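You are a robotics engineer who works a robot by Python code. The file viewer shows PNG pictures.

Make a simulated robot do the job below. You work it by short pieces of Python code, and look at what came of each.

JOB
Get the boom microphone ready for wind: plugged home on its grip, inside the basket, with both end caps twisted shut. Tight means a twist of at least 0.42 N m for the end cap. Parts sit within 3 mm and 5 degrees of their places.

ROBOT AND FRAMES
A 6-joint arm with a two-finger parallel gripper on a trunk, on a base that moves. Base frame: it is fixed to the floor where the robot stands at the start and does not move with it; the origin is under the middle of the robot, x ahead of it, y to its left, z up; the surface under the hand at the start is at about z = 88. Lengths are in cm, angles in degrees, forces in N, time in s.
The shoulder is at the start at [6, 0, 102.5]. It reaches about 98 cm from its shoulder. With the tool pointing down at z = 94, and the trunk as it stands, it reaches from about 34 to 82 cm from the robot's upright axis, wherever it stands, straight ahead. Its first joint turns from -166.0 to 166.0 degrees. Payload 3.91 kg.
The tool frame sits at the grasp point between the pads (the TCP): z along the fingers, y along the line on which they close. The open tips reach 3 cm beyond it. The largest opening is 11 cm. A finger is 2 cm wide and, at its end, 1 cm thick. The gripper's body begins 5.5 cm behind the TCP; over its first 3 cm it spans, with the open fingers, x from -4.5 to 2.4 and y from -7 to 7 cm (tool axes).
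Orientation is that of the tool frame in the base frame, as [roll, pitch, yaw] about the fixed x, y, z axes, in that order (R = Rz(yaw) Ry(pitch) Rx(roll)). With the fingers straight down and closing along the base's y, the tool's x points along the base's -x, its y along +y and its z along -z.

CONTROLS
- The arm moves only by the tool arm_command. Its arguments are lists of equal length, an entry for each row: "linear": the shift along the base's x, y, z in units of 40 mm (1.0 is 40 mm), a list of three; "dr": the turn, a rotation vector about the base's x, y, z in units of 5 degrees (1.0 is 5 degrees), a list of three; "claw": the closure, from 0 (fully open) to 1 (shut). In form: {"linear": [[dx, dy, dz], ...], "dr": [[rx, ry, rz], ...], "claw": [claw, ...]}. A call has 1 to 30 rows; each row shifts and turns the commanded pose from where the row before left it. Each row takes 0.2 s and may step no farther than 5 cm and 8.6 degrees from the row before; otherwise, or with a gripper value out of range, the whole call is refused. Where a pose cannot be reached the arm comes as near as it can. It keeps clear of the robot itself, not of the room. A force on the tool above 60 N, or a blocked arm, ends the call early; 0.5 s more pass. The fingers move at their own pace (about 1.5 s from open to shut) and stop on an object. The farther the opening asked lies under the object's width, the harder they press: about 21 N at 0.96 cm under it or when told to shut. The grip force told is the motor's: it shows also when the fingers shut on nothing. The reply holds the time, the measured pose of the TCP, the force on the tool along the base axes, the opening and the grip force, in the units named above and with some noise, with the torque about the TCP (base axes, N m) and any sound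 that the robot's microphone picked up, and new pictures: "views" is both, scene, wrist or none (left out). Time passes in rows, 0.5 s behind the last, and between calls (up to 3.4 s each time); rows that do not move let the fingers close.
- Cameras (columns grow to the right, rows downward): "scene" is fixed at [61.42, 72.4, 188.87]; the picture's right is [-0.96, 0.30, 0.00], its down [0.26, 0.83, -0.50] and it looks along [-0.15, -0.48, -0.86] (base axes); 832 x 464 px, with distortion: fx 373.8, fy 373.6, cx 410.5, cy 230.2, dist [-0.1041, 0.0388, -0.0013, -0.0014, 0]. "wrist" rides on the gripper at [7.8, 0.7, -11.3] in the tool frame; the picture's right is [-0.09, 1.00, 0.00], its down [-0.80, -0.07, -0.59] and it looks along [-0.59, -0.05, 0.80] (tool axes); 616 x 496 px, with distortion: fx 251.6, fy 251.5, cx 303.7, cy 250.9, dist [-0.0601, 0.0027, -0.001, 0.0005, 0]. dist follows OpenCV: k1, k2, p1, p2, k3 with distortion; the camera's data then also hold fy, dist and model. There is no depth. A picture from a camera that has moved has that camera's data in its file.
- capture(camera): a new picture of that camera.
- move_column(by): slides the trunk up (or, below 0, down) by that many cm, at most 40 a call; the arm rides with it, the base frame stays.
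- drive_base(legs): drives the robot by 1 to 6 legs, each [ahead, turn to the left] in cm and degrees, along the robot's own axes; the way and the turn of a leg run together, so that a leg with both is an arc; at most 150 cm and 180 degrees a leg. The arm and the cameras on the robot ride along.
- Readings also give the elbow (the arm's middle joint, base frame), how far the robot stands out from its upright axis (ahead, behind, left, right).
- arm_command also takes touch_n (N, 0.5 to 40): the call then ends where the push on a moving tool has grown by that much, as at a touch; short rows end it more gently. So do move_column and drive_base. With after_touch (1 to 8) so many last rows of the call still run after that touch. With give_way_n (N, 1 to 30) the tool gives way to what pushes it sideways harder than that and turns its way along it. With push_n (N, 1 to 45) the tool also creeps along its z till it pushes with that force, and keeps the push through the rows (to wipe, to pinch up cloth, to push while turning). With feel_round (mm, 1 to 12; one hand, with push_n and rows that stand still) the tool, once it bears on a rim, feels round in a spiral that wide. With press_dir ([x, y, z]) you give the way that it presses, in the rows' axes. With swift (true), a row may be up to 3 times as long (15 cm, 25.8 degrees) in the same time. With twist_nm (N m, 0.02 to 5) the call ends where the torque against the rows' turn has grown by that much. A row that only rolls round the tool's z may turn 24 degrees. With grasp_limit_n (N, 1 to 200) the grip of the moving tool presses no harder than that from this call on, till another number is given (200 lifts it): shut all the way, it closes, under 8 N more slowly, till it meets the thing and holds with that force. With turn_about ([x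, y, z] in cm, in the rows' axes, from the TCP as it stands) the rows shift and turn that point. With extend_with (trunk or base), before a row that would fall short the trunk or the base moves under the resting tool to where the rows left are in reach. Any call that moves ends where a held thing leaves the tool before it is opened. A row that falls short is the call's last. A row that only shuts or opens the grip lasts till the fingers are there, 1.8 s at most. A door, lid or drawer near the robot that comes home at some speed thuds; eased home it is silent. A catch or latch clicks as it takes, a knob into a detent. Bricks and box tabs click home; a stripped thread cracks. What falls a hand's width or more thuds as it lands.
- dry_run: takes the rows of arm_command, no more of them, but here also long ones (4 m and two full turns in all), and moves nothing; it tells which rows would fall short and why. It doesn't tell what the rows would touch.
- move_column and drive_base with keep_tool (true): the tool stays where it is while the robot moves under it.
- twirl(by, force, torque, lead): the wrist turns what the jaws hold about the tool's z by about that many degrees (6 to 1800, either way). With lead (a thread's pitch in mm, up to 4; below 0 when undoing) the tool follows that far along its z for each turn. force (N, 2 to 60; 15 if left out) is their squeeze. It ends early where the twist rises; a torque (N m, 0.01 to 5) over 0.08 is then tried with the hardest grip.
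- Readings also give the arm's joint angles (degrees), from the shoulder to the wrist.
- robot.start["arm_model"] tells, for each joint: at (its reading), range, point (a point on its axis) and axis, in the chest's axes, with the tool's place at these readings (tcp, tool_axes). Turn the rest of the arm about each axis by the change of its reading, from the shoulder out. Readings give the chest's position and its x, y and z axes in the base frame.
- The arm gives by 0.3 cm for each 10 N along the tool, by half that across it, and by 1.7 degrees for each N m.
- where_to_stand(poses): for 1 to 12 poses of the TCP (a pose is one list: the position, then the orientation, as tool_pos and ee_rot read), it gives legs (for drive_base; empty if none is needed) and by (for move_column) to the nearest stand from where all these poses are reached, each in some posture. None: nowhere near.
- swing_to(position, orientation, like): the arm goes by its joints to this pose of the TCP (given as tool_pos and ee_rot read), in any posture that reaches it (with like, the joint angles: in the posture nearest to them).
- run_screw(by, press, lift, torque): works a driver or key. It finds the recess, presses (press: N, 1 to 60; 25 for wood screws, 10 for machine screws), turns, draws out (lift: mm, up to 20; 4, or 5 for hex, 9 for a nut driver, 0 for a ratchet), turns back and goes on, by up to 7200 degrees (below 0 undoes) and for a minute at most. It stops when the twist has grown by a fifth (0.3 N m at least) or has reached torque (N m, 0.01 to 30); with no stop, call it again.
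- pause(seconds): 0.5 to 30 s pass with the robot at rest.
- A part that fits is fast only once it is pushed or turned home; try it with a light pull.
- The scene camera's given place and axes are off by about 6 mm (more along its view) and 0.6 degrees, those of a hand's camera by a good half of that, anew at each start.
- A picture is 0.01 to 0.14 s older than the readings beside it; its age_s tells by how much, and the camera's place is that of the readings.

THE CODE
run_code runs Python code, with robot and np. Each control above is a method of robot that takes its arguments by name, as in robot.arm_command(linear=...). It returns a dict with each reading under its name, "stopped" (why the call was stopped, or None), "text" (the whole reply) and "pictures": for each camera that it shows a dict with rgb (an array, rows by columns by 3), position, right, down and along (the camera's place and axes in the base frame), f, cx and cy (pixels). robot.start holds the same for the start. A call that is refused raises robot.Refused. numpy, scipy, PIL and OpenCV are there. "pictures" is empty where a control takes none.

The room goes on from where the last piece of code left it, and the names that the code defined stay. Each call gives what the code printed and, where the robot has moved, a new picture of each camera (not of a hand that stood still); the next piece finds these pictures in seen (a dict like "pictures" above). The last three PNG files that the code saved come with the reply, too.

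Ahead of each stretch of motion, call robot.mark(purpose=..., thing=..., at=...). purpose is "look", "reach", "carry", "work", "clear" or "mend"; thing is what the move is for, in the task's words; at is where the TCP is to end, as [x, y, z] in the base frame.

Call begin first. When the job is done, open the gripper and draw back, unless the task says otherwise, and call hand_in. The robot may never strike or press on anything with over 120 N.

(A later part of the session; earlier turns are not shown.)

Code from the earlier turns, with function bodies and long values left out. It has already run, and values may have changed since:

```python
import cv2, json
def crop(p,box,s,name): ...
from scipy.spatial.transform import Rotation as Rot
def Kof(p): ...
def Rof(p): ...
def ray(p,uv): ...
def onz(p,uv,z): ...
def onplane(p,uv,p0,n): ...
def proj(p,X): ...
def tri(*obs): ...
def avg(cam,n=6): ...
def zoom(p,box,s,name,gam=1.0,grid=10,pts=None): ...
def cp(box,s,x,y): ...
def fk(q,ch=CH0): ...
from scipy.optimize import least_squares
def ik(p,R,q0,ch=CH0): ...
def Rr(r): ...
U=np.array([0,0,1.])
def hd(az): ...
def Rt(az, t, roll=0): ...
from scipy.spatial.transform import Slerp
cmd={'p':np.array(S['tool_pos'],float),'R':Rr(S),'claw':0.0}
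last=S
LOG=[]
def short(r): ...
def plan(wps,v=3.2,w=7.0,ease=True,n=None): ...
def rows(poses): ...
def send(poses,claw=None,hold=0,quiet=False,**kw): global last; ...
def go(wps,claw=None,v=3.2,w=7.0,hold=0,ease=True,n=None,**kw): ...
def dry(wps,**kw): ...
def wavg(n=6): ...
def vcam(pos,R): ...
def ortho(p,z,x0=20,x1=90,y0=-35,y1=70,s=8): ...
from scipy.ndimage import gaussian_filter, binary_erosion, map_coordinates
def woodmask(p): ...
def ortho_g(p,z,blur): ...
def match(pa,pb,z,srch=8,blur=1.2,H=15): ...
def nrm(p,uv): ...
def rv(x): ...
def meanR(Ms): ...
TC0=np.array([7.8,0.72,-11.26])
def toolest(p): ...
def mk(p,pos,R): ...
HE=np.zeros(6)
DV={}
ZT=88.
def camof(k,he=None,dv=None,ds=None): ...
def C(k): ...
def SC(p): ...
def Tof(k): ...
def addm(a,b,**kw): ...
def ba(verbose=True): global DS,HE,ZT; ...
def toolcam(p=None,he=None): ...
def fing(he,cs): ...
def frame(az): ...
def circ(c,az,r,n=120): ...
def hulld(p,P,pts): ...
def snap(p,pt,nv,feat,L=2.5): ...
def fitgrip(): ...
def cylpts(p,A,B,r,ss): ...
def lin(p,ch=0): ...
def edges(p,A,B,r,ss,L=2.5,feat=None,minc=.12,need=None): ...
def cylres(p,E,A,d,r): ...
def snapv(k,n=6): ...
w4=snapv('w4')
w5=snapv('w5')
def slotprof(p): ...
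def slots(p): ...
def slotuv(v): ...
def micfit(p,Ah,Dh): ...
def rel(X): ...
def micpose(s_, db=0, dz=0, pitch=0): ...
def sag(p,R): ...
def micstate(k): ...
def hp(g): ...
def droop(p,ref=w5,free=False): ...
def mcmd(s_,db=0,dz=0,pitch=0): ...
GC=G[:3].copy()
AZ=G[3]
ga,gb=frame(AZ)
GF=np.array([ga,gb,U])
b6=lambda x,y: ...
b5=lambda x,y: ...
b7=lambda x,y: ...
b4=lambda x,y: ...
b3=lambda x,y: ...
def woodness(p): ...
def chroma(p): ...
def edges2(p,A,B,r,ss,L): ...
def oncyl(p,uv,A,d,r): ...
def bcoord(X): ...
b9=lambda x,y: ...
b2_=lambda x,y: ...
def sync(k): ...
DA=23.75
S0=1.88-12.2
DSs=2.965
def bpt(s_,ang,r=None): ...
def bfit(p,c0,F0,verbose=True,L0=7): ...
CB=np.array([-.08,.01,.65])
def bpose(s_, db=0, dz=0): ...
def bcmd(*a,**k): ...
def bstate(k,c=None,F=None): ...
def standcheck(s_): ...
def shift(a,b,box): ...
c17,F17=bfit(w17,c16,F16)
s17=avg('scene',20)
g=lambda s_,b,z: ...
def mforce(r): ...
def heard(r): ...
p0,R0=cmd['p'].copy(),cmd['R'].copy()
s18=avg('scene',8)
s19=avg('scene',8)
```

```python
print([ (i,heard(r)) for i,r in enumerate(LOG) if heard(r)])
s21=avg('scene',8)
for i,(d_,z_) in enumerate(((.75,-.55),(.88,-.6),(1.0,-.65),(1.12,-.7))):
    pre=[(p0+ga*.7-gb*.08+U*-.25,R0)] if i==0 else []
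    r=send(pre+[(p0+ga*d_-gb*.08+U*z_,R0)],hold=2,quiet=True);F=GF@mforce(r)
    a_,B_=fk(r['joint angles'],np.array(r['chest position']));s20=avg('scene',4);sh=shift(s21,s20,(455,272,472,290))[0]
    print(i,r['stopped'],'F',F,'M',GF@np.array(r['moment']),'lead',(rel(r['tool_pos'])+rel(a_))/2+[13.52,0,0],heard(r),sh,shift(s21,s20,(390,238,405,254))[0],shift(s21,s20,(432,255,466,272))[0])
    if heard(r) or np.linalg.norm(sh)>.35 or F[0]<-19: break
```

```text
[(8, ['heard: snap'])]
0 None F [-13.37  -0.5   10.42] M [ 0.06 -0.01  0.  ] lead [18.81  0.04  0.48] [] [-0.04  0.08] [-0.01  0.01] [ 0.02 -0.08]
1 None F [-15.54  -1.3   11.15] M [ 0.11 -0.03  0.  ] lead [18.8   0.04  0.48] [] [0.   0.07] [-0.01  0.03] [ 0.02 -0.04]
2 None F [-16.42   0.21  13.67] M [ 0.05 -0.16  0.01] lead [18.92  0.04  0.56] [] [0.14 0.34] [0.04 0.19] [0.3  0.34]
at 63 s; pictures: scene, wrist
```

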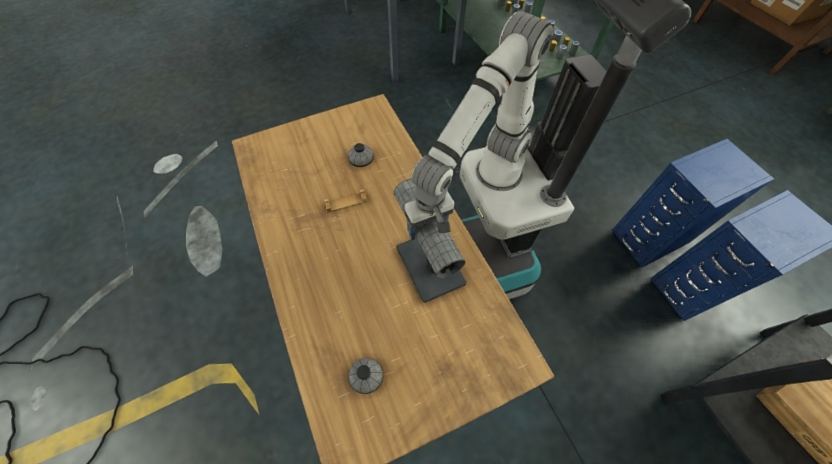

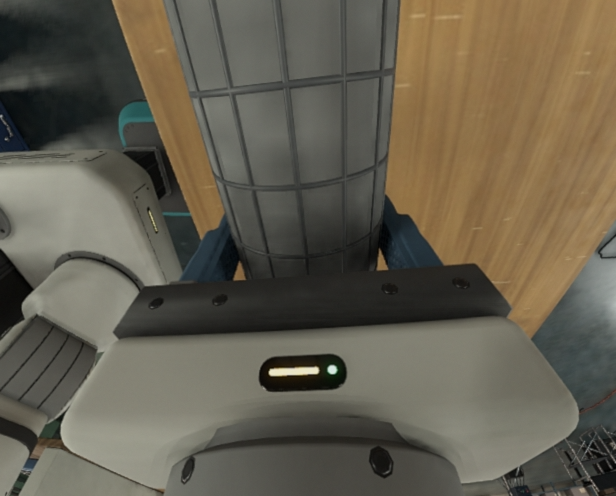

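```python
r=send([(p0+ga*d_-gb*.06+U*z_,R0) for d_,z_ in((.65,-.5),(.35,-.25),(.14,-.05))],hold=2,quiet=True);F=GF@mforce(r)
a_,B_=fk(r['joint angles'],np.array(r['chest position']));print('F',F,(rel(r['tool_pos'])+rel(a_))/2+[13.52,0,0],heard(r))
s22=avg('scene',6);print(shift(s20,s22,(455,272,472,290))[0],shift(s20,s22,(432,255,466,272))[0])
# cap 1 from the pictures taken so far
def zc(c,z,r_,n=90):
    t=np.linspace(0,2*np.pi,n,endpoint=False);return np.c_[c[0]+r_*np.cos(t),c[1]+r_*np.sin(t),np.full(n,z)]
k3=lambda x,y:cp((38,35),9,x,y);k2=lambda x,y:cp((40,102),12,x,y);k6=lambda x,y:cp((20,0),9,x,y)
SP={'w3':[k3(*q) for q in[(740,158),(860,265),(945,390),(994,600),(975,740),(900,865),(820,915)]],'w2':[k2(*q) for q in[(480,100),(620,148),(780,272),(900,405),(982,640),(945,770)]],'w6':[k6(*q) for q in[(1060,80),(1093,280),(1055,480),(940,655),(800,745),(650,765),(550,745)]]}
DO={'w3':[k3(*q) for q in[(730,165),(875,305),(935,440),(958,590),(920,800)]],'w2':[k2(*q) for q in[(480,117),(620,170),(845,372),(925,520),(948,640)]],'w6':[k6(*q) for q in[(1030,100),(1040,250),(955,530),(850,650),(740,708),(620,722)]]}
KT={'w3':[k3(*q) for q in[(84,420),(100,345),(145,290),(105,530),(160,610),(402,520),(385,410),(380,625),(330,665),(310,315)]],'w2':[k2(*q) for q in[(88,580),(110,510),(100,660),(180,755),(270,800),(420,700),(385,600),(320,535)]]}
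KB={'w3':[k3(*q) for q in[(400,332),(455,410),(484,520),(470,600),(425,655)]],'w2':[k2(*q) for q in[(270,463),(350,490),(440,570),(487,680),(470,755)]],'w6':[k6(*q) for q in[(430,20),(385,110),(320,168),(250,190)]]}
def f(x):
    c=x[:2];o=[]
    for D,z,r_ in((SP,ZT,x[2]),(DO,x[3],x[4]),(KT,x[5],x[6]),(KB,x[7],x[8])):
        for k,pts in D.items(): o.append(hulld(C(k),zc(c,z,r_),pts))
    return np.r_[np.concatenate(o),(x[6]-x[8])*10]
s=least_squares(f,[51,-19,3.7,88.5,4,93.5,1.5,92.3,1.5],diff_step=1e-5,loss='soft_l1',f_scale=.5);print(s.x,np.std(s.fun),ZT);CAP1=s.x.copy()
```

```text
F [ 0.03 -0.84 -1.72] [18.57 -0.01  0.6 ] []
[0.02 0.01] [-0.5  -0.73]
[ 51.23 -19.68   4.36  88.52   4.34  93.37   1.73  92.4    1.72] 0.42990819436124705 87.86568298327794
at 65 s; pictures: scene, wrist
```

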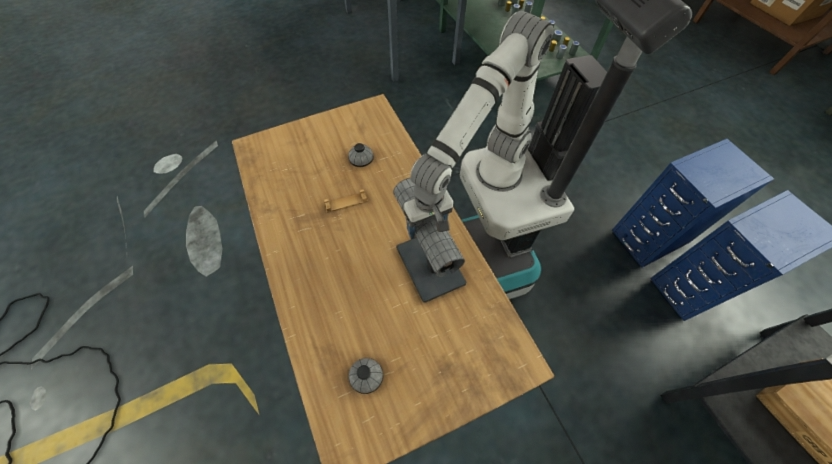

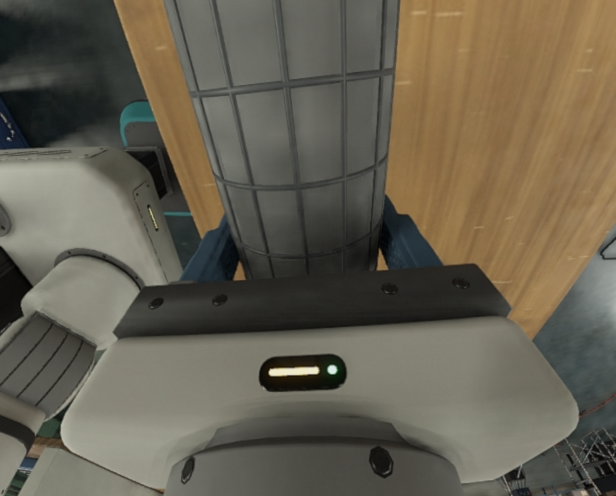

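```python
cc=CAP1[:2]
def merid(k,uvs,az):
    n=hd(az+90);P=np.array([onplane(C(k),uv,np.r_[cc,0],n) for uv in uvs]);return np.c_[(P[:,:2]-cc)@hd(az)[:2],P[:,2]-ZT]
def azof(k,uv,z):
    X=onz(C(k),uv,z);return np.degrees(np.arctan2(X[1]-cc[1],X[0]-cc[0])),np.hypot(*(X[:2]-cc))
for k,kk,ls in(('w3',k3,[[(875,308),(755,295),(610,320),(445,390)],[(945,572),(790,545),(490,503)],[(915,808),(800,790),(635,712),(470,605)],[(760,935),(640,905),(515,812),(403,675)],[(625,118),(555,120),(450,182),(362,305)]]),
               ('w6',k6,[[(1035,243),(870,120),(650,12)],[(948,527),(790,395),(400,100)],[(735,700),(580,570),(440,405),(312,175)],[(350,590),(245,410),(208,190)]])):
    for l in ls:
        uv=[kk(*q) for q in l];a,r_=azof(k,uv[0],88.52);print(k,round(a,1),round(r_,2),merid(k,uv,a).round(2).tolist())
print('kinks',tri((C('w3'),k3(640,905)),(C('w6'),k6(580,570))),tri((C('w3'),k3(515,812)),(C('w6'),k6(440,405))),tri((C('w3'),k3(635,712)),(C('w2'),k2(640,817))),tri((C('w3'),k3(800,790)),(C('w2'),k2(795,843))))
print(tri((C('w3'),k3(945,572)),(C('w6'),k6(1035,243)),(C('w2'),k2(935,625))),tri((C('w3'),k3(915,808)),(C('w6'),k6(948,527))))
zoom(w4,(15,0,140,65),9,'a.png',.45);zoom(w5,(0,0,100,58),11,'b.png',.45)
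```

```text
w3 118.8 4.39 [[4.39, 0.65], [4.01, 2.25], [3.12, 3.51], [1.67, 4.41]]
w3 82.8 4.17 [[4.17, 0.65], [3.53, 2.43], [1.71, 4.43]]
w3 47.4 4.39 [[4.39, 0.65], [4.21, 2.5], [3.13, 3.78], [1.64, 4.41]]
w3 12.2 4.41 [[4.41, 0.65], [4.06, 2.48], [3.09, 3.78], [1.77, 4.54]]
w3 162.3 4.3 [[4.3, 0.65], [4.02, 1.68], [3.1, 3.07], [1.75, 4.13]]
w6 83.4 4.23 [[4.23, 0.65], [3.85, 2.32], [2.92, 3.72]]
w6 46.6 4.27 [[4.27, 0.65], [1.36, -0.08], [5.24, 7.15]]
w6 9.5 4.24 [[4.24, 0.65], [3.87, 2.33], [3.08, 3.56], [1.63, 4.43]]
w6 -55.1 4.27 [[4.27, 0.65], [3.24, 2.45], [1.73, 3.84]]
kinks (array([ 55.2 , -18.8 ,  90.42]), array([0.03, 0.03])) (array([ 54.24, -19.23,  91.38]), array([0.01, 0.01])) (array([ 53.34, -17.44,  91.56]), array([0., 0.])) (array([ 54.07, -16.75,  90.15]), array([0.02, 0.02]))
(array([ 51.82, -15.4 ,  88.7 ]), array([0.04, 0.05, 0.03])) (array([ 54.22, -16.47,  88.57]), array([0.05, 0.05]))
at 65 s; pictures: a.png, b.png
```

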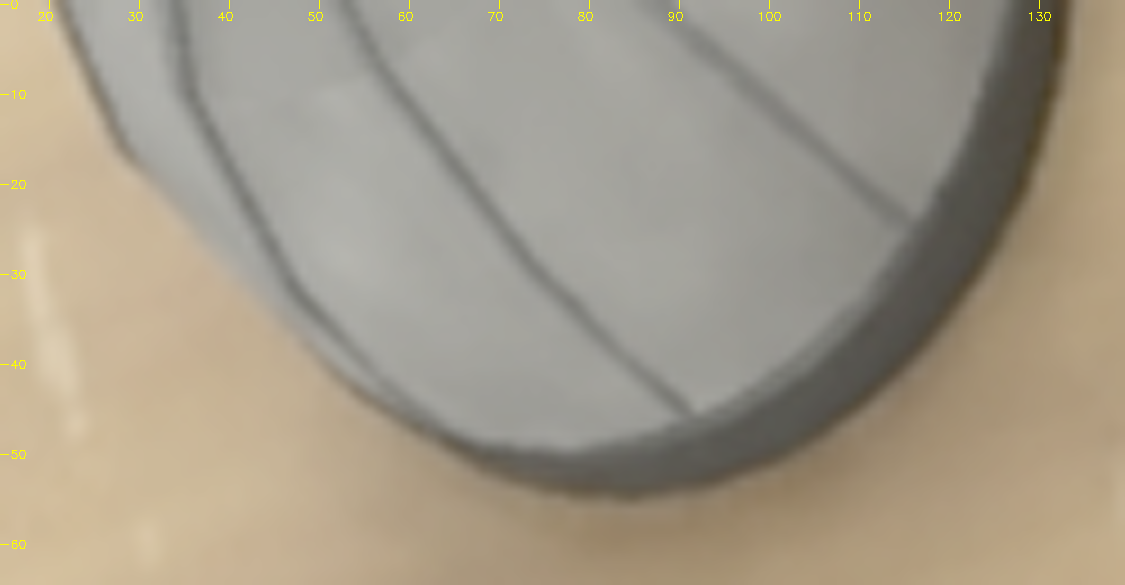

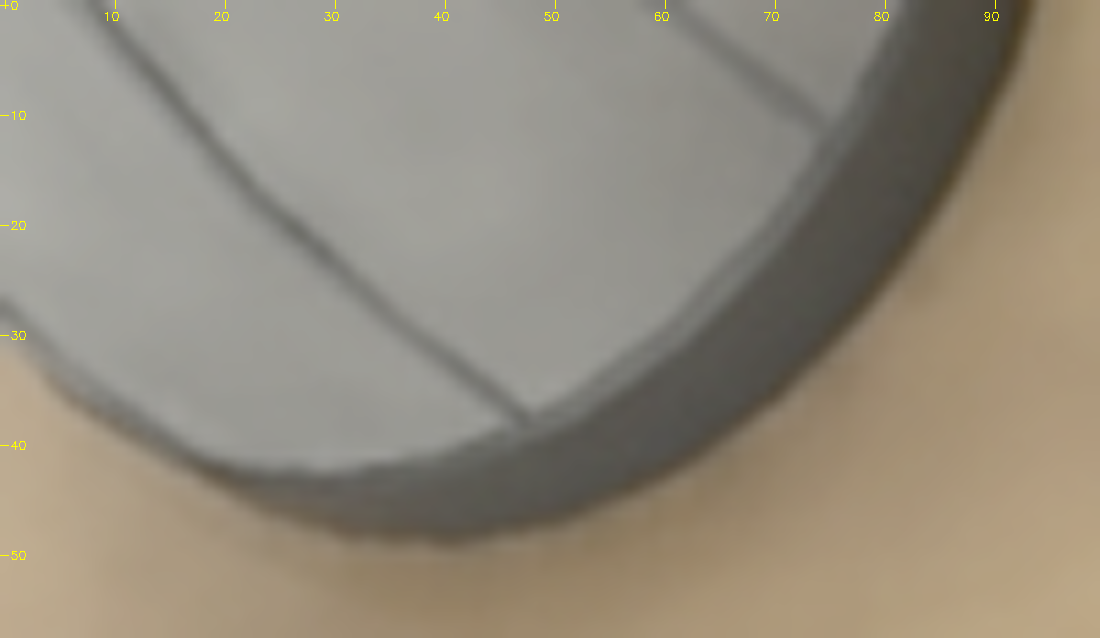

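```python
robot.mark(purpose='work',thing='basket to its stop',at=(p0+ga*.3).tolist())
r=send([(p0+ga*d_-gb*.05+U*-.08,R0) for d_ in(.32,.5)],hold=2,quiet=True);print(GF@mforce(r))
w18=snapv('w18');c18,F18=bfit(w18,c17,F17)
p1=cmd['p'].copy()
robot.mark(purpose='clear',thing='basket',at=[44,9,116])
P=plan([(p1+U*7-ga*.6,R0),(p1+np.array([.6,-5,10]),Rt(104,0)),((44.5,8,116),Rt(122,0))],v=3.0)
r=send([(p1-ga*.04,R0)]+P,claw=0)
w19=snapv('w19');print([addm(a,'w19') for a in('w1','w2','w7','w8','w10')],addm('w19','sc',blur=2.));ba(False);sync('w19')
```

```text
[-4.55 -1.37 -1.7 ]
n 208 97 res 0.46 c [-0.2  -0.02  0.8 ] axis deg (y,z) [0.07 0.08] roll 1.04
stopped: None | t=69.0 tool_pos=[44.76, 8.14, 116.18] ee_rot=[179.9, 0.3, 122.2] wrist_force=[0.5, -0.5, -0.1] moment=[0.02, 0.0, -0.04] finger_gap=11.01 gripper_force=0.1 joint angles=[-12.0, -1.4, 0.0, 106.4, -0.2, 74.9, 69.9] chest position=[-0.05, 0.04, 102.57]
   > joints allow a turn about the tool's z of: [100.0, -240.0]
[21, 13, 27, 24, 35] 23
cmd-true [-0.26 -0.3  -0.12] [ 0.24  0.16 -0.18]
at 69 s; pictures: scene, wrist
```

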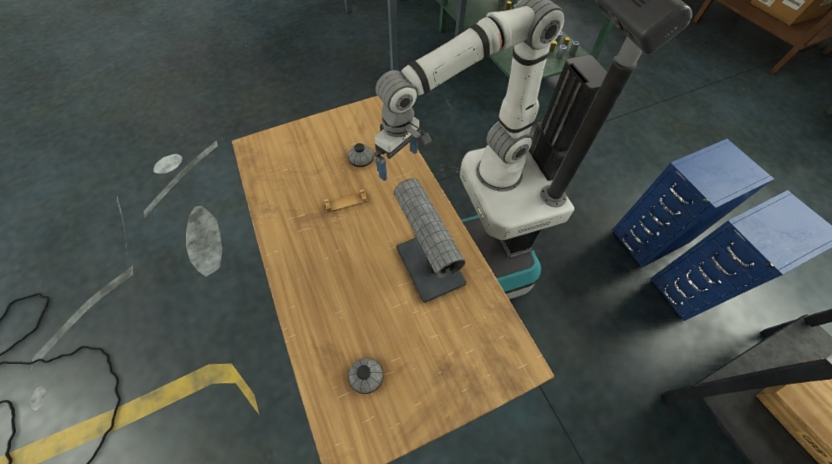

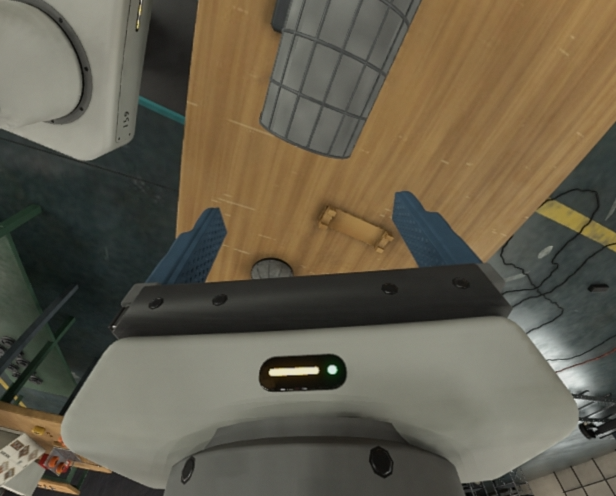

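```python
print(DV['w19'][:3],np.degrees(DV['w19'][3:]),HE[:3],ZT)
def bworld(views,c0,F0,srange=(-13.3,13.5),L0=5,fixroll=False):
    c,F=c0.copy(),F0.copy()
    M=[(bpt(s_,k*DA,4.0),np.array([1.,0,0]),bpt(0,k*DA,1.)) for k in range(-5,6) for s_ in np.arange(srange[0]+.8,srange[1]-.8,.3) if abs(((s_-S0)/DSs+.5)%1-.5)>.13]
    M+=[(bpt(S0+j*DSs,a,4.0),bpt(0,a+90,1.),bpt(0,a,1.)) for j in range(8) for a in np.arange(-120,121,4.) if abs((a/DA+.5)%1-.5)>.17 and srange[0]<S0+j*DSs<srange[1]]
    X,T,N=[np.array([m[i] for m in M]) for i in range(3)]
    for L in(L0,3,2):
        D=[]
        for cam,vmax in views:
            g=gaussian_filter(np.log(cam['rgb'].astype(float).mean(2)+5),.7);P=c+X@F.T;e=cam['position']-P;dist=np.linalg.norm(e,axis=1)
            uv=proj(cam,P);t=proj(cam,c+(X+.05*T)@F.T)-uv;nv=np.c_[t[:,1],-t[:,0]];nv/=np.linalg.norm(nv,axis=1)[:,None]
            ok=(((N@F.T)*e).sum(1)/dist>.4)&(uv[:,1]>6)&(uv[:,1]<vmax)&(uv[:,0]>6)&(uv[:,0]<cam['rgb'].shape[1]-6)&((-e@Rof(cam))[:,2]/dist>.5)
            ts=np.arange(-L-4,L+4.01,.25);Q=[]
            for a,n in zip(uv[ok],nv[ok]):
                xy=a+ts[:,None]*n;v=map_coordinates(g,[xy[:,1],xy[:,0]],order=1,mode='nearest');h=gaussian_filter(v,3)-gaussian_filter(v,10);i=16+np.argmin(h[16:-16])
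                Q.append(a+n*(ts[i]+.25*.5*np.clip((h[i-1]-h[i+1])/(h[i-1]+h[i+1]-2*h[i]+1e-12),-1,1)))
            E=edges2(cam,c,c+F[:,0],4.0,np.arange(srange[0]+.5,srange[1]-.5,.25),3.)
            if len(E): E=E[E[:,1]<vmax]
            D.append((cam,X[ok],np.array(Q).reshape(-1,2),nv[ok],E))
        def f(x):
            F2=rv(x[3:6])@F;c2=c+x[:3];o=[]
            for cam,X_,Q,nv,E in D:
                if len(X_): o.append(((proj(cam,c2+X_@F2.T)-Q)*nv).sum(1))
                if len(E): o.append(cylres(cam,E,c2,F2[:,0],4.0)*cam['f']/np.linalg.norm(cam['position']-c2))
            return np.concatenate(o)
        s=least_squares(f,np.zeros(6),loss='soft_l1',f_scale=.4);c=c+s.x[:3];F=rv(s.x[3:6])@F
    print([(len(d[1]),len(d[4])) for d in D],'res',np.median(np.abs(s.fun)).round(2),'front',rel(c-F[:,0]*13.38),'rear',rel(c+F[:,0]*13.6),'roll',np.degrees((GF@F[:,2])[1]).round(2))
    return c,F
t,R=Tof('w18');cw=t+R@CB;print(rel(cw))
s23=avg('scene',10)
cW,FW=bworld([(C('w19'),262)],cw,GF.T)
cW2,FW2=bworld([(SC(s23),460)],cw,GF.T,L0=2)
cW,FW=bworld([(C('w19'),262),(SC(s23),460)],cW,FW,L0=2)
zoom(w19,(245,0,430,175),6,'a.png',.6,pts=proj(C('w19'),circ(cW-FW[:,0]*13.38,AZ,4,60)))
```

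```text
[ 0.04  0.12 -0.06] [-0.02 -0.01  0.02] [-0.16 -0.16 -0.18] 87.90154081552846
[ 5.36  0.02 -0.03]
[(133, 62)] res 0.18 front [-8.04  0.12 -0.4 ] rear [18.93  0.05  0.04] roll 0.14
[(465, 159)] res 0.18 front [-8.36 -0.14 -0.45] rear [18.62 -0.27 -0.9 ] roll 0.89
[(131, 62), (465, 159)] res 0.29 front [-8.09  0.09 -0.15] rear [18.89 -0.07 -0.21] roll 0.53
at 69 s; pictures: a.png
```

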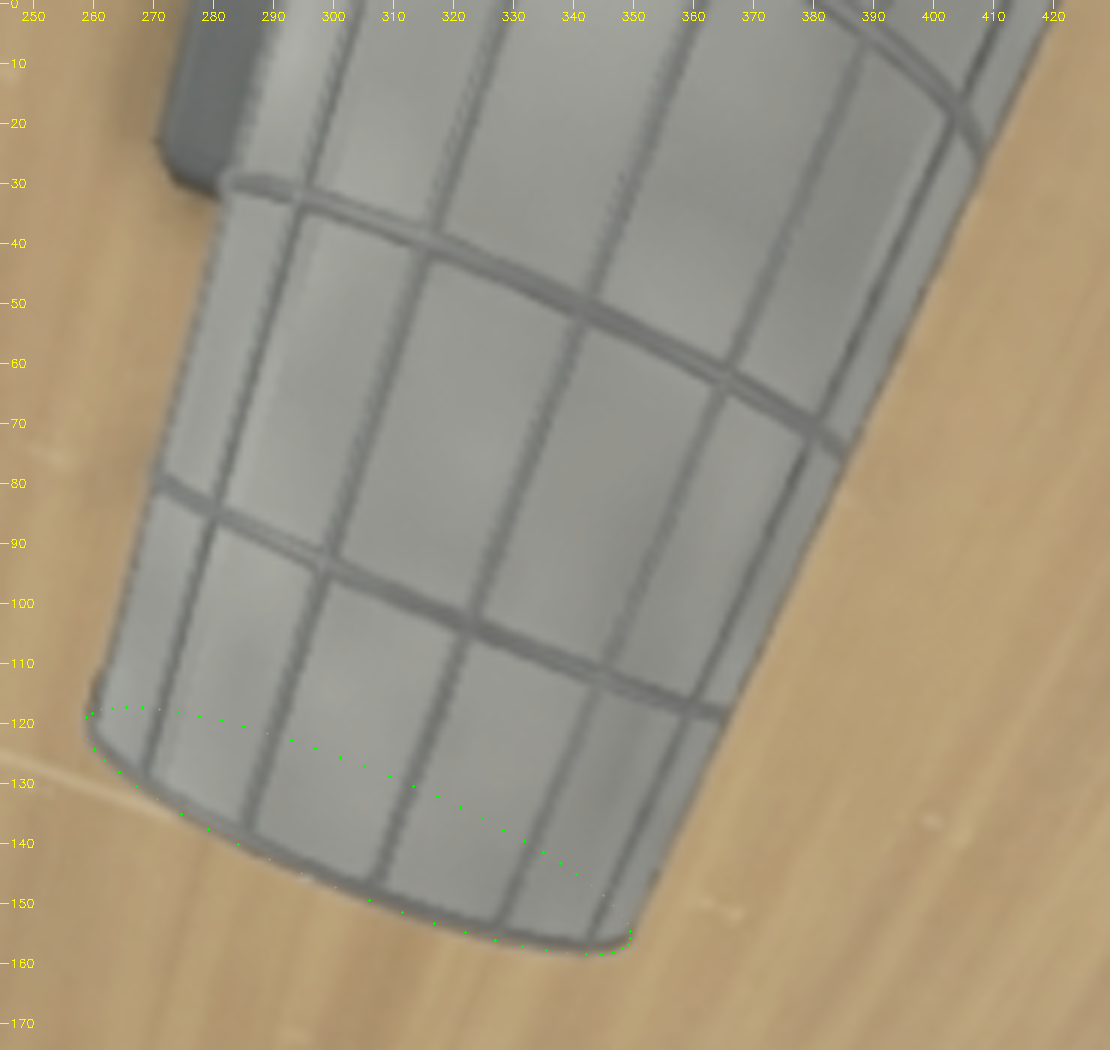

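```python
qn=last['joint angles']
for roll in(-180,-160,-90,0,90,140): print(roll,*ik(GC+ga*-11.5,Rt(AZ,90,roll),[22,30,0,122,63,102,24+roll]))
print(*ik(np.array([51.2,-19.7,91]),Rt(185,0),qn))
offP=np.array([-.22,-.22,-.08]);offR=rv(np.radians([.2,.12,-.15]))
AZC=185.
pc=np.array([cc[0],cc[1],ZT+3.15])
robot.mark(purpose='reach',thing='front end cap',at=pc.tolist())
r=go([((48.5,-9,111),Rt(160,0)),(pc+offP+U*7,offR@Rt(AZC,0))],v=3.2,w=7)
w20=snapv('w20');print([addm(a,'w20') for a in('w1','w2','w3','w7','w19')],addm('w20','sc',blur=2.));ba(False);sync('w20');print(DV['w20'][:3],HE[:3],ZT)
zoom(w20,(220,110,390,285),6,'a.png',.6,pts=proj(C('w20'),np.r_[zc(cc,ZT,4.36,40),zc(cc,93.37,1.73,24)]))
```

```text
-180 [  17.9    27.18    0.    125.05   67.81  101.24 -154.44] 4.53699588075871e-09
-160 [  17.89   27.18    0.    125.05   67.81  101.24 -134.44] 4.536807512121742e-09
-90 [ 17.89  27.18   0.   125.04  67.81 101.24 -64.44] 4.5659324354910834e-09
0 [ 17.89  27.19   0.   125.04  67.81 101.24  25.56] 4.5443733530210215e-09
90 [ 17.9   27.19   0.   125.05  67.81 101.24 115.55] 4.526511991810408e-09
140 [ 17.9   27.18   0.   125.05  67.81 101.24 165.55] 4.5607256303445216e-09
[ 23.7   27.25   0.   110.57  -0.    42.19 -28.7 ] 8.4870590873837e-09
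stopped: None | t=72.3 tool_pos=[51.22, -19.79, 97.76] ee_rot=[179.7, 0.3, -174.9] wrist_force=[0.5, -0.2, -1.2] moment=[-0.01, -0.03, 0.03] finger_gap=11.01 gripper_force=0.0 joint angles=[23.8, 21.2, 0.0, 107.2, 0.5, 51.5, -29.2] chest position=[-0.06, 0.03, 102.58]
   > joints allow a turn about the tool's z of: [200.0, -140.0]
[14, 12, 3, 7, 19] 25
cmd-true [-0.18 -0.22  0.13] [-0.13  0.34 -0.25]
[-0.04  0.1  -0.04] [-0.16 -0.16 -0.2 ] 87.90495516003455
at 72 s; pictures: scene, wrist, a.png
```

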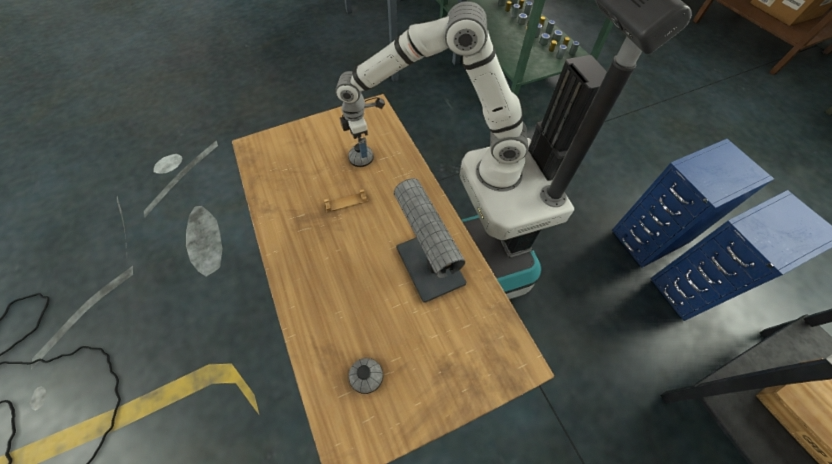

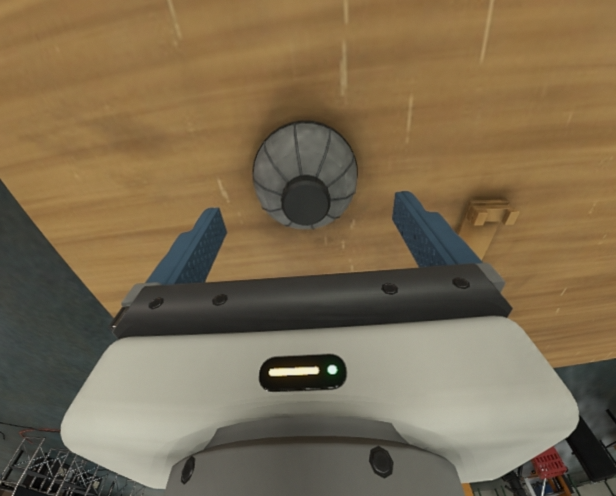

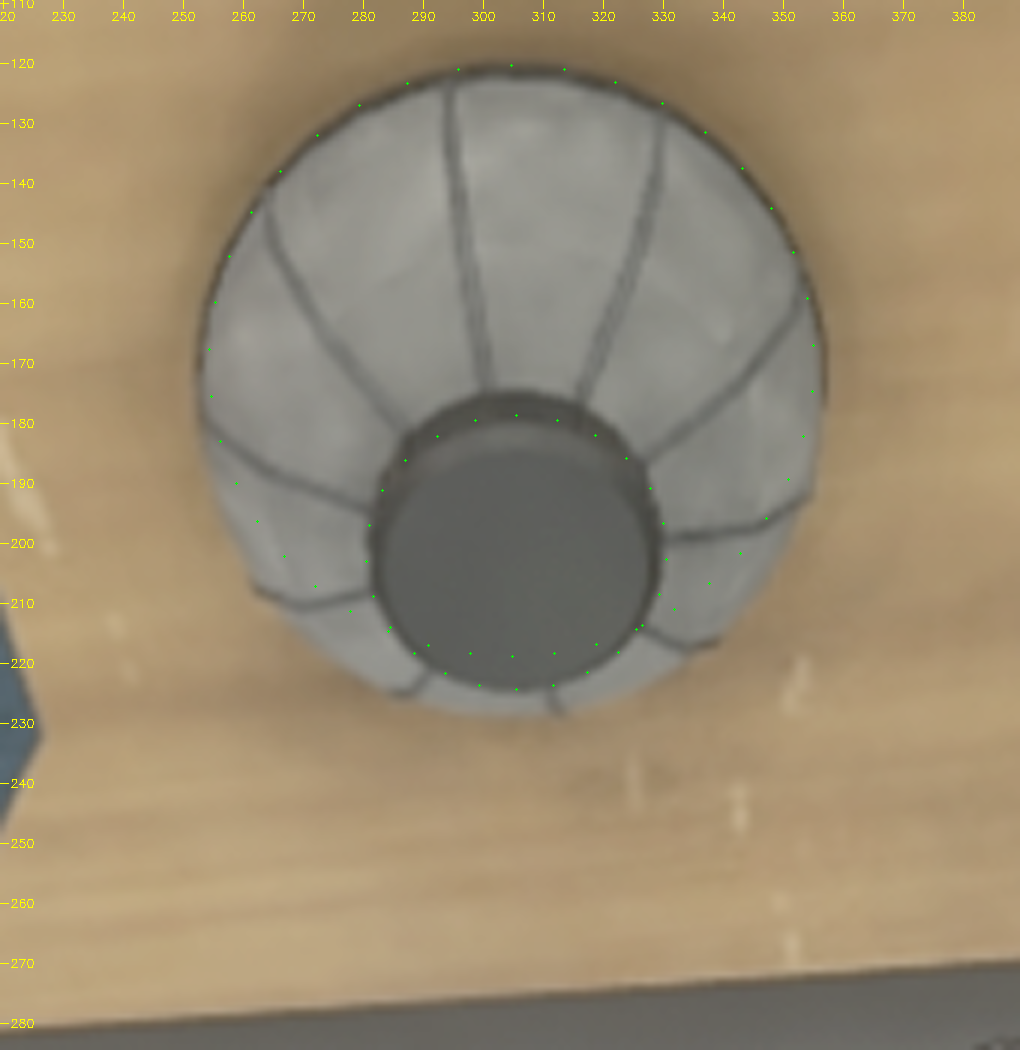

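```python
t,R=Tof('w20');offP=cmd['p']-t;offR=rv(np.radians([0,.25,-.2]));offP[2]=.04
pc=np.array([cc[0]-.01,cc[1],87.88+3.17])
P=plan([(pc+offP,offR@Rt(AZC,0))],v=1.8)
r=send(P,claw=.04)
w21=snapv('w21');sync('w21');print(Tof('w21')[0]-pc,np.degrees(Rot.from_matrix(Tof('w21')[1]@Rt(AZC,0).T).as_rotvec()))
zoom(w21,(200,90,410,285),5,'a.png',.6,pts=proj(toolcam(w21),np.r_[zc((0,0),3.17,4.36,40),zc((0,0),3.17-5.49,1.73,24)]))
```

```text
stopped: None | t=74.0 tool_pos=[51.34, -19.68, 91.05] ee_rot=[-179.9, 0.0, -175.1] wrist_force=[-1.4, -0.1, 1.2] moment=[0.05, 0.05, 0.0] finger_gap=10.61 gripper_force=0.0 joint angles=[23.7, 27.2, 0.0, 110.4, -0.1, 42.3, -28.6] chest position=[-0.07, 0.03, 102.58]
   > joints allow a turn about the tool's z of: [200.0, -140.0]
cmd-true [-0.19 -0.12  0.03] [ 0.14  0.27 -0.16]
[ 0.01 -0.1   0.01] [-0.14 -0.02 -0.04]
at 74 s; pictures: scene, wrist, a.png
```

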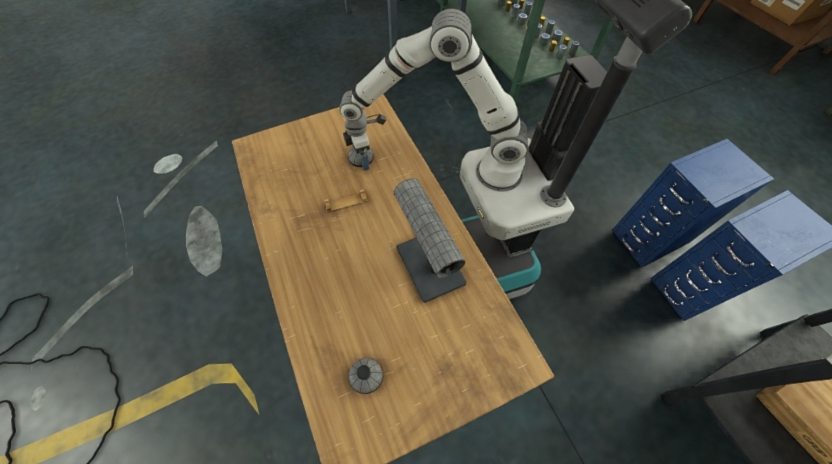

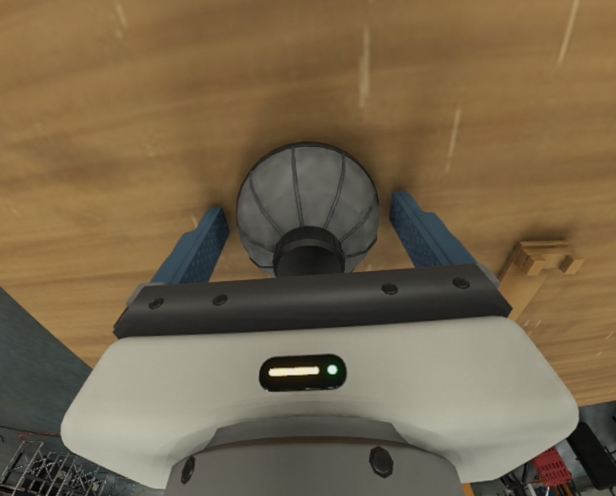

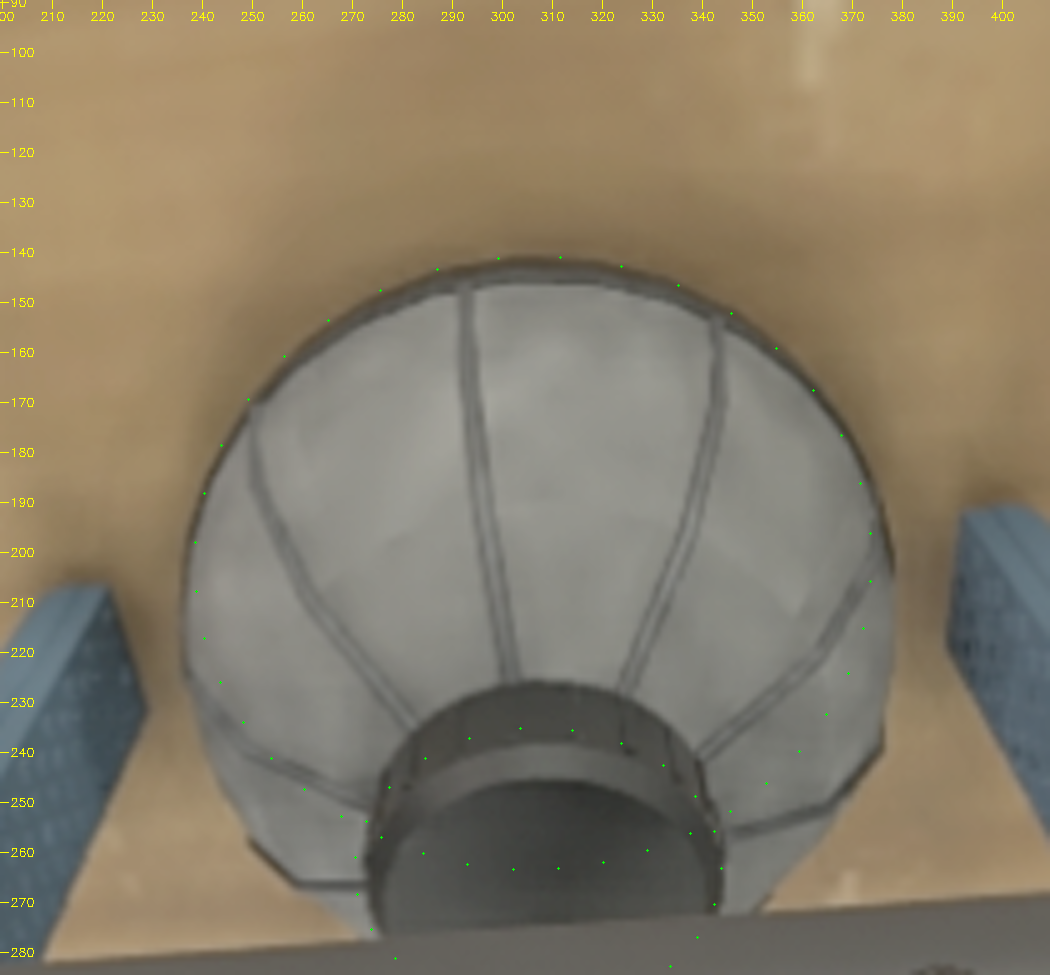

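```python
r=send([(cmd['p'],cmd['R'])]*2,claw=1)
w22=snapv('w22');sync('w22')
ZR=3.17  # the cap's rim plane along the tool's z
def cappose(s_,roll,az=None,db=0,dz=0,c=None):
    # rim's middle at s_ along the rail; az: the way the fingers point
    R=Rt(AZ if az is None else az,90,roll);return GC+ga*s_+gb*db+U*dz-R@(np.array([0,0,ZR]) if c is None else c),R
ROLL0=-150
p_,R_=cappose(-10.0,ROLL0,db=.08,dz=-.12)
p0,R0=cmd['p'].copy(),cmd['R'].copy()
Rm=Slerp([0,1],Rot.from_matrix([R0,R_]))
W=[(p0+U*3.5,Rm(.03).as_matrix()),((50.5,-11,101.5),Rm(.42).as_matrix()),(p_+offP-ga*2.5,Rm(.92).as_matrix()),(p_+offP,offR@R_)]
P=plan(W,v=2.8,w=7.2);print(len(P));q=last['joint angles']
for a,B in P:
    q,e=ik(a,B,q);print(rel(a+B[:,2]*ZR),q.round(0),round(e,2),'cam z',(a+B@TC0)[2].round(1))
L,D=rows(P);print(robot.dry_run(linear=L,dr=D,claw=[1]*len(L))['text'])
```

```text
stopped: None | t=74.9 tool_pos=[51.38, -19.65, 91.05] ee_rot=[180.0, 0.0, -175.0] wrist_force=[0.9, 0.7, 0.6] moment=[-0.03, -0.01, 0.0] finger_gap=8.79 gripper_force=20.8 joint angles=[23.6, 27.3, 0.0, 110.4, 0.0, 42.4, -28.7] chest position=[-0.06, 0.03, 102.57]
   > mean force: [0.01, 0.25, 0.8]
   > joints allow a turn about the tool's z of: [200.0, -140.0]
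cmd-true [-0.22 -0.18  0.06] [ 0.03  0.2  -0.25]
18
[-39.54   3.95 -16.51] [ 24.  26.   0. 110.   1.  44. -30.] 0.0 cam z 103.3
[-39.48   3.99 -14.63] [ 25.  25.   0. 109.   3.  46. -33.] 0.0 cam z 105.1
[-39.01   4.14 -12.79] [ 27.  23.   0. 108.   9.  50. -41.] 0.0 cam z 106.6
[-37.73   4.36 -11.25] [ 28.  22.   0. 108.  16.  53. -50.] 0.0 cam z 107.4
[-35.87   4.59  -9.88] [ 29.  21.   0. 108.  23.  56. -58.] 0.0 cam z 107.9
[-33.69   4.82  -8.67] [ 29.  20.   0. 109.  29.  60. -65.] 0.0 cam z 108.1
[-31.4    5.01  -7.58] [ 30.  20.   0. 110.  35.  63. -71.] 0.0 cam z 108.0
[-29.24   5.14  -6.59] [ 30.  20.   0. 111.  40.  67. -77.] 0.0 cam z 107.6
[-27.27   5.07  -5.65] [ 30.  20.   0. 111.  44.  71. -82.] 0.0 cam z 107.0
[-25.21   4.61  -4.69] [ 30.  21.   0. 113.  48.  75. -88.] 0.0 cam z 106.4
[-23.09   3.86  -3.74] [ 30.  21.   0. 115.  51.  79. -93.] 0.0 cam z 105.7
[-20.93   2.94  -2.83] [ 29.  21.   0. 117.  54.  83. -98.] 0.0 cam z 104.9
[-18.74   1.98  -2.01] [  29.   21.    0.  119.   57.   87. -104.] 0.0 cam z 103.9
[-16.57   1.09  -1.31] [  27.   22.    0.  121.   60.   91. -109.] 0.0 cam z 102.9
[-14.42   0.4   -0.75] [  26.   23.    0.  123.   62.   95. -114.] 0.0 cam z 101.7
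[-12.33   0.03  -0.38] [  23.   25.    0.  124.   64.   99. -119.] 0.0 cam z 100.3
[-10.9   -0.08  -0.18] [  21.   27.    0.  124.   65.  101. -123.] 0.0 cam z 99.4
[-10.2   -0.12  -0.08] [  20.   28.    0.  124.   66.  102. -124.] 0.0 cam z 99.0
every row is in reach
at 75 s; pictures: scene, wrist
```

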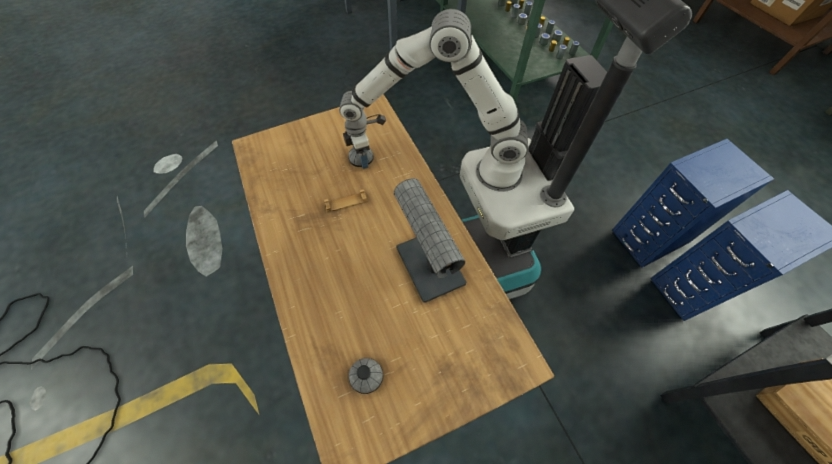

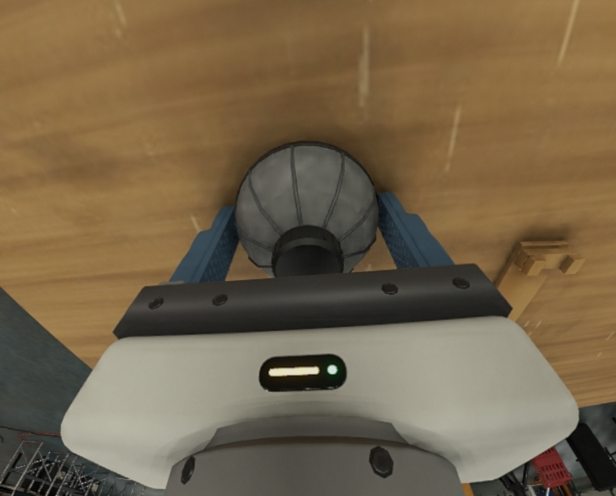

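```python
offP=np.array([-.2,-.18,.06]);offR=rv(np.radians([.08,.2,-.2]))
p_,R_=cappose(-10.6,ROLL0,db=.08,dz=-.12)
W=[(p0+U*3.5,Rm(.03).as_matrix()),((50.5,-11,101.5),Rm(.42).as_matrix()),(p_+offP-ga*2.5,Rm(.92).as_matrix()),(p_+offP,offR@R_)]
robot.mark(purpose='carry',thing='front end cap',at=p_.tolist())
r=send(plan(W,v=2.8,w=7.2))
w23=snapv('w23');sync('w23');t,R=Tof('w23');print('rim',rel(t+R[:,2]*ZR),np.degrees(GF@R[:,2])[1:])
zoom(w23,(170,0,440,285),4,'a.png',.5,pts=proj(C('w23'),circ(GC-ga*8.06+gb*.08-U*.12,AZ,4,60)))
zoom(w22,(170,0,440,285),4,'b.png',.5)
```

```text
stopped: None | t=79.0 tool_pos=[44.05, 5.22, 105.44] ee_rot=[89.0, 60.2, -174.4] wrist_force=[0.6, -0.6, -0.5] moment=[0.0, 0.0, -0.01] finger_gap=8.79 gripper_force=21.1 joint angles=[20.4, 28.0, 0.0, 123.5, 66.2, 102.9, -124.4] chest position=[-0.03, 0.03, 102.57]
   > joints allow a turn about the tool's z of: [290.0, -40.0]
cmd-true [-0.19 -0.24 -0.11] [-0.42  0.39  0.22]
rim [-10.54   0.1    0.07] [0.42 0.47]
at 79 s; pictures: scene, wrist, a.png, b.png
```

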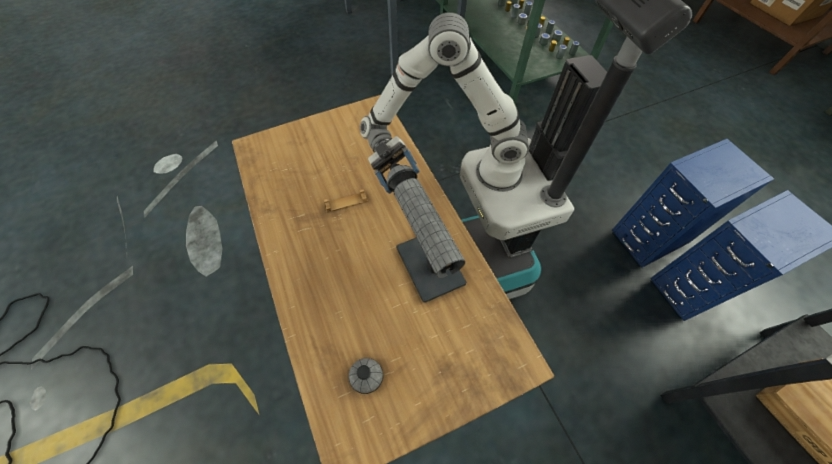

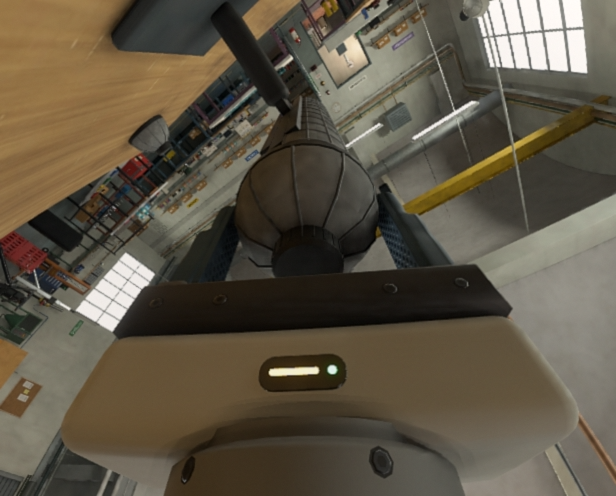

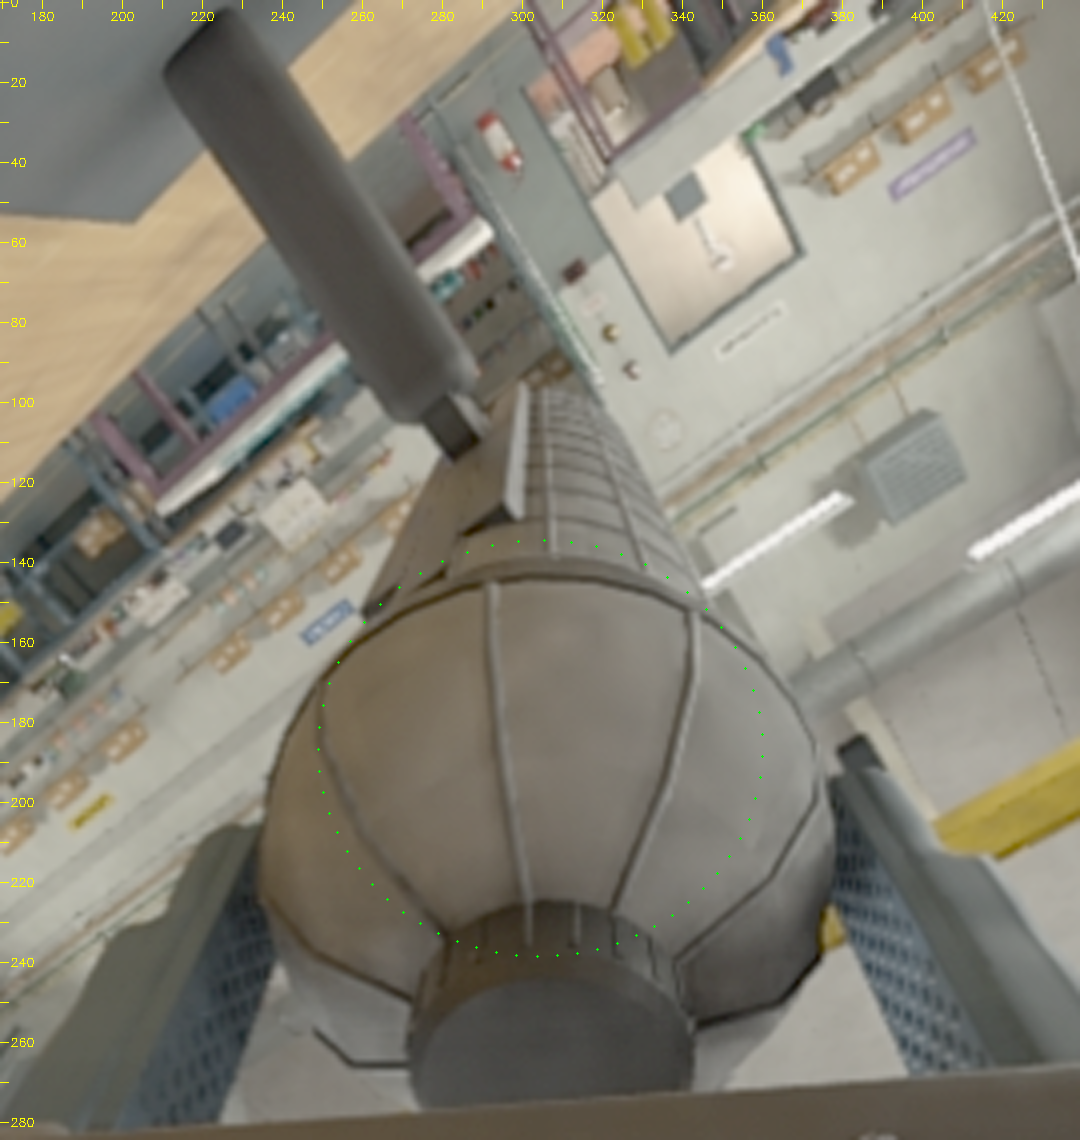

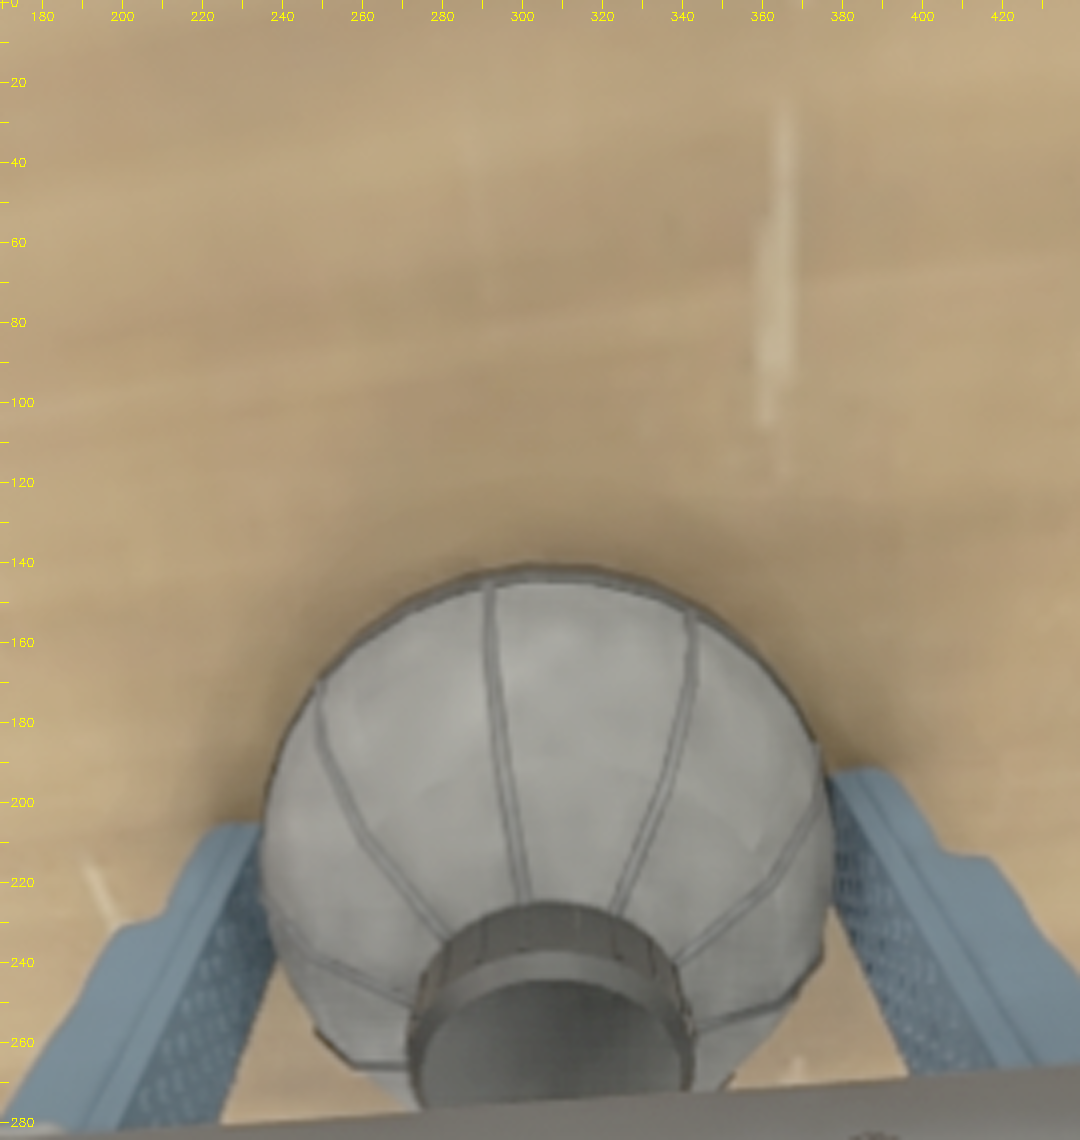

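```python
w23b=wavg(24);g=lambda s_,b,z:GC+ga*s_+gb*b+U*z
a=w23b['rgb'].astype(float);q=dict(w23b);q['rgb']=np.clip((a-5)*2.6,0,255).astype(np.uint8)
zoom(q,(252,85,352,162),12,'a.png',.75)
zoom(q,(252,85,352,162),12,'b.png',.75,pts=proj(C('w23'),[g(s_,b,-4.07) for s_ in(-8.06,-7.4,-4,0,4,7.55,12,18.9) for b in(-.55,.65)]+list(circ(g(-8.06,.08,-.12),AZ,4,90))))
```

```text
at 79 s; pictures: a.png, b.png
```

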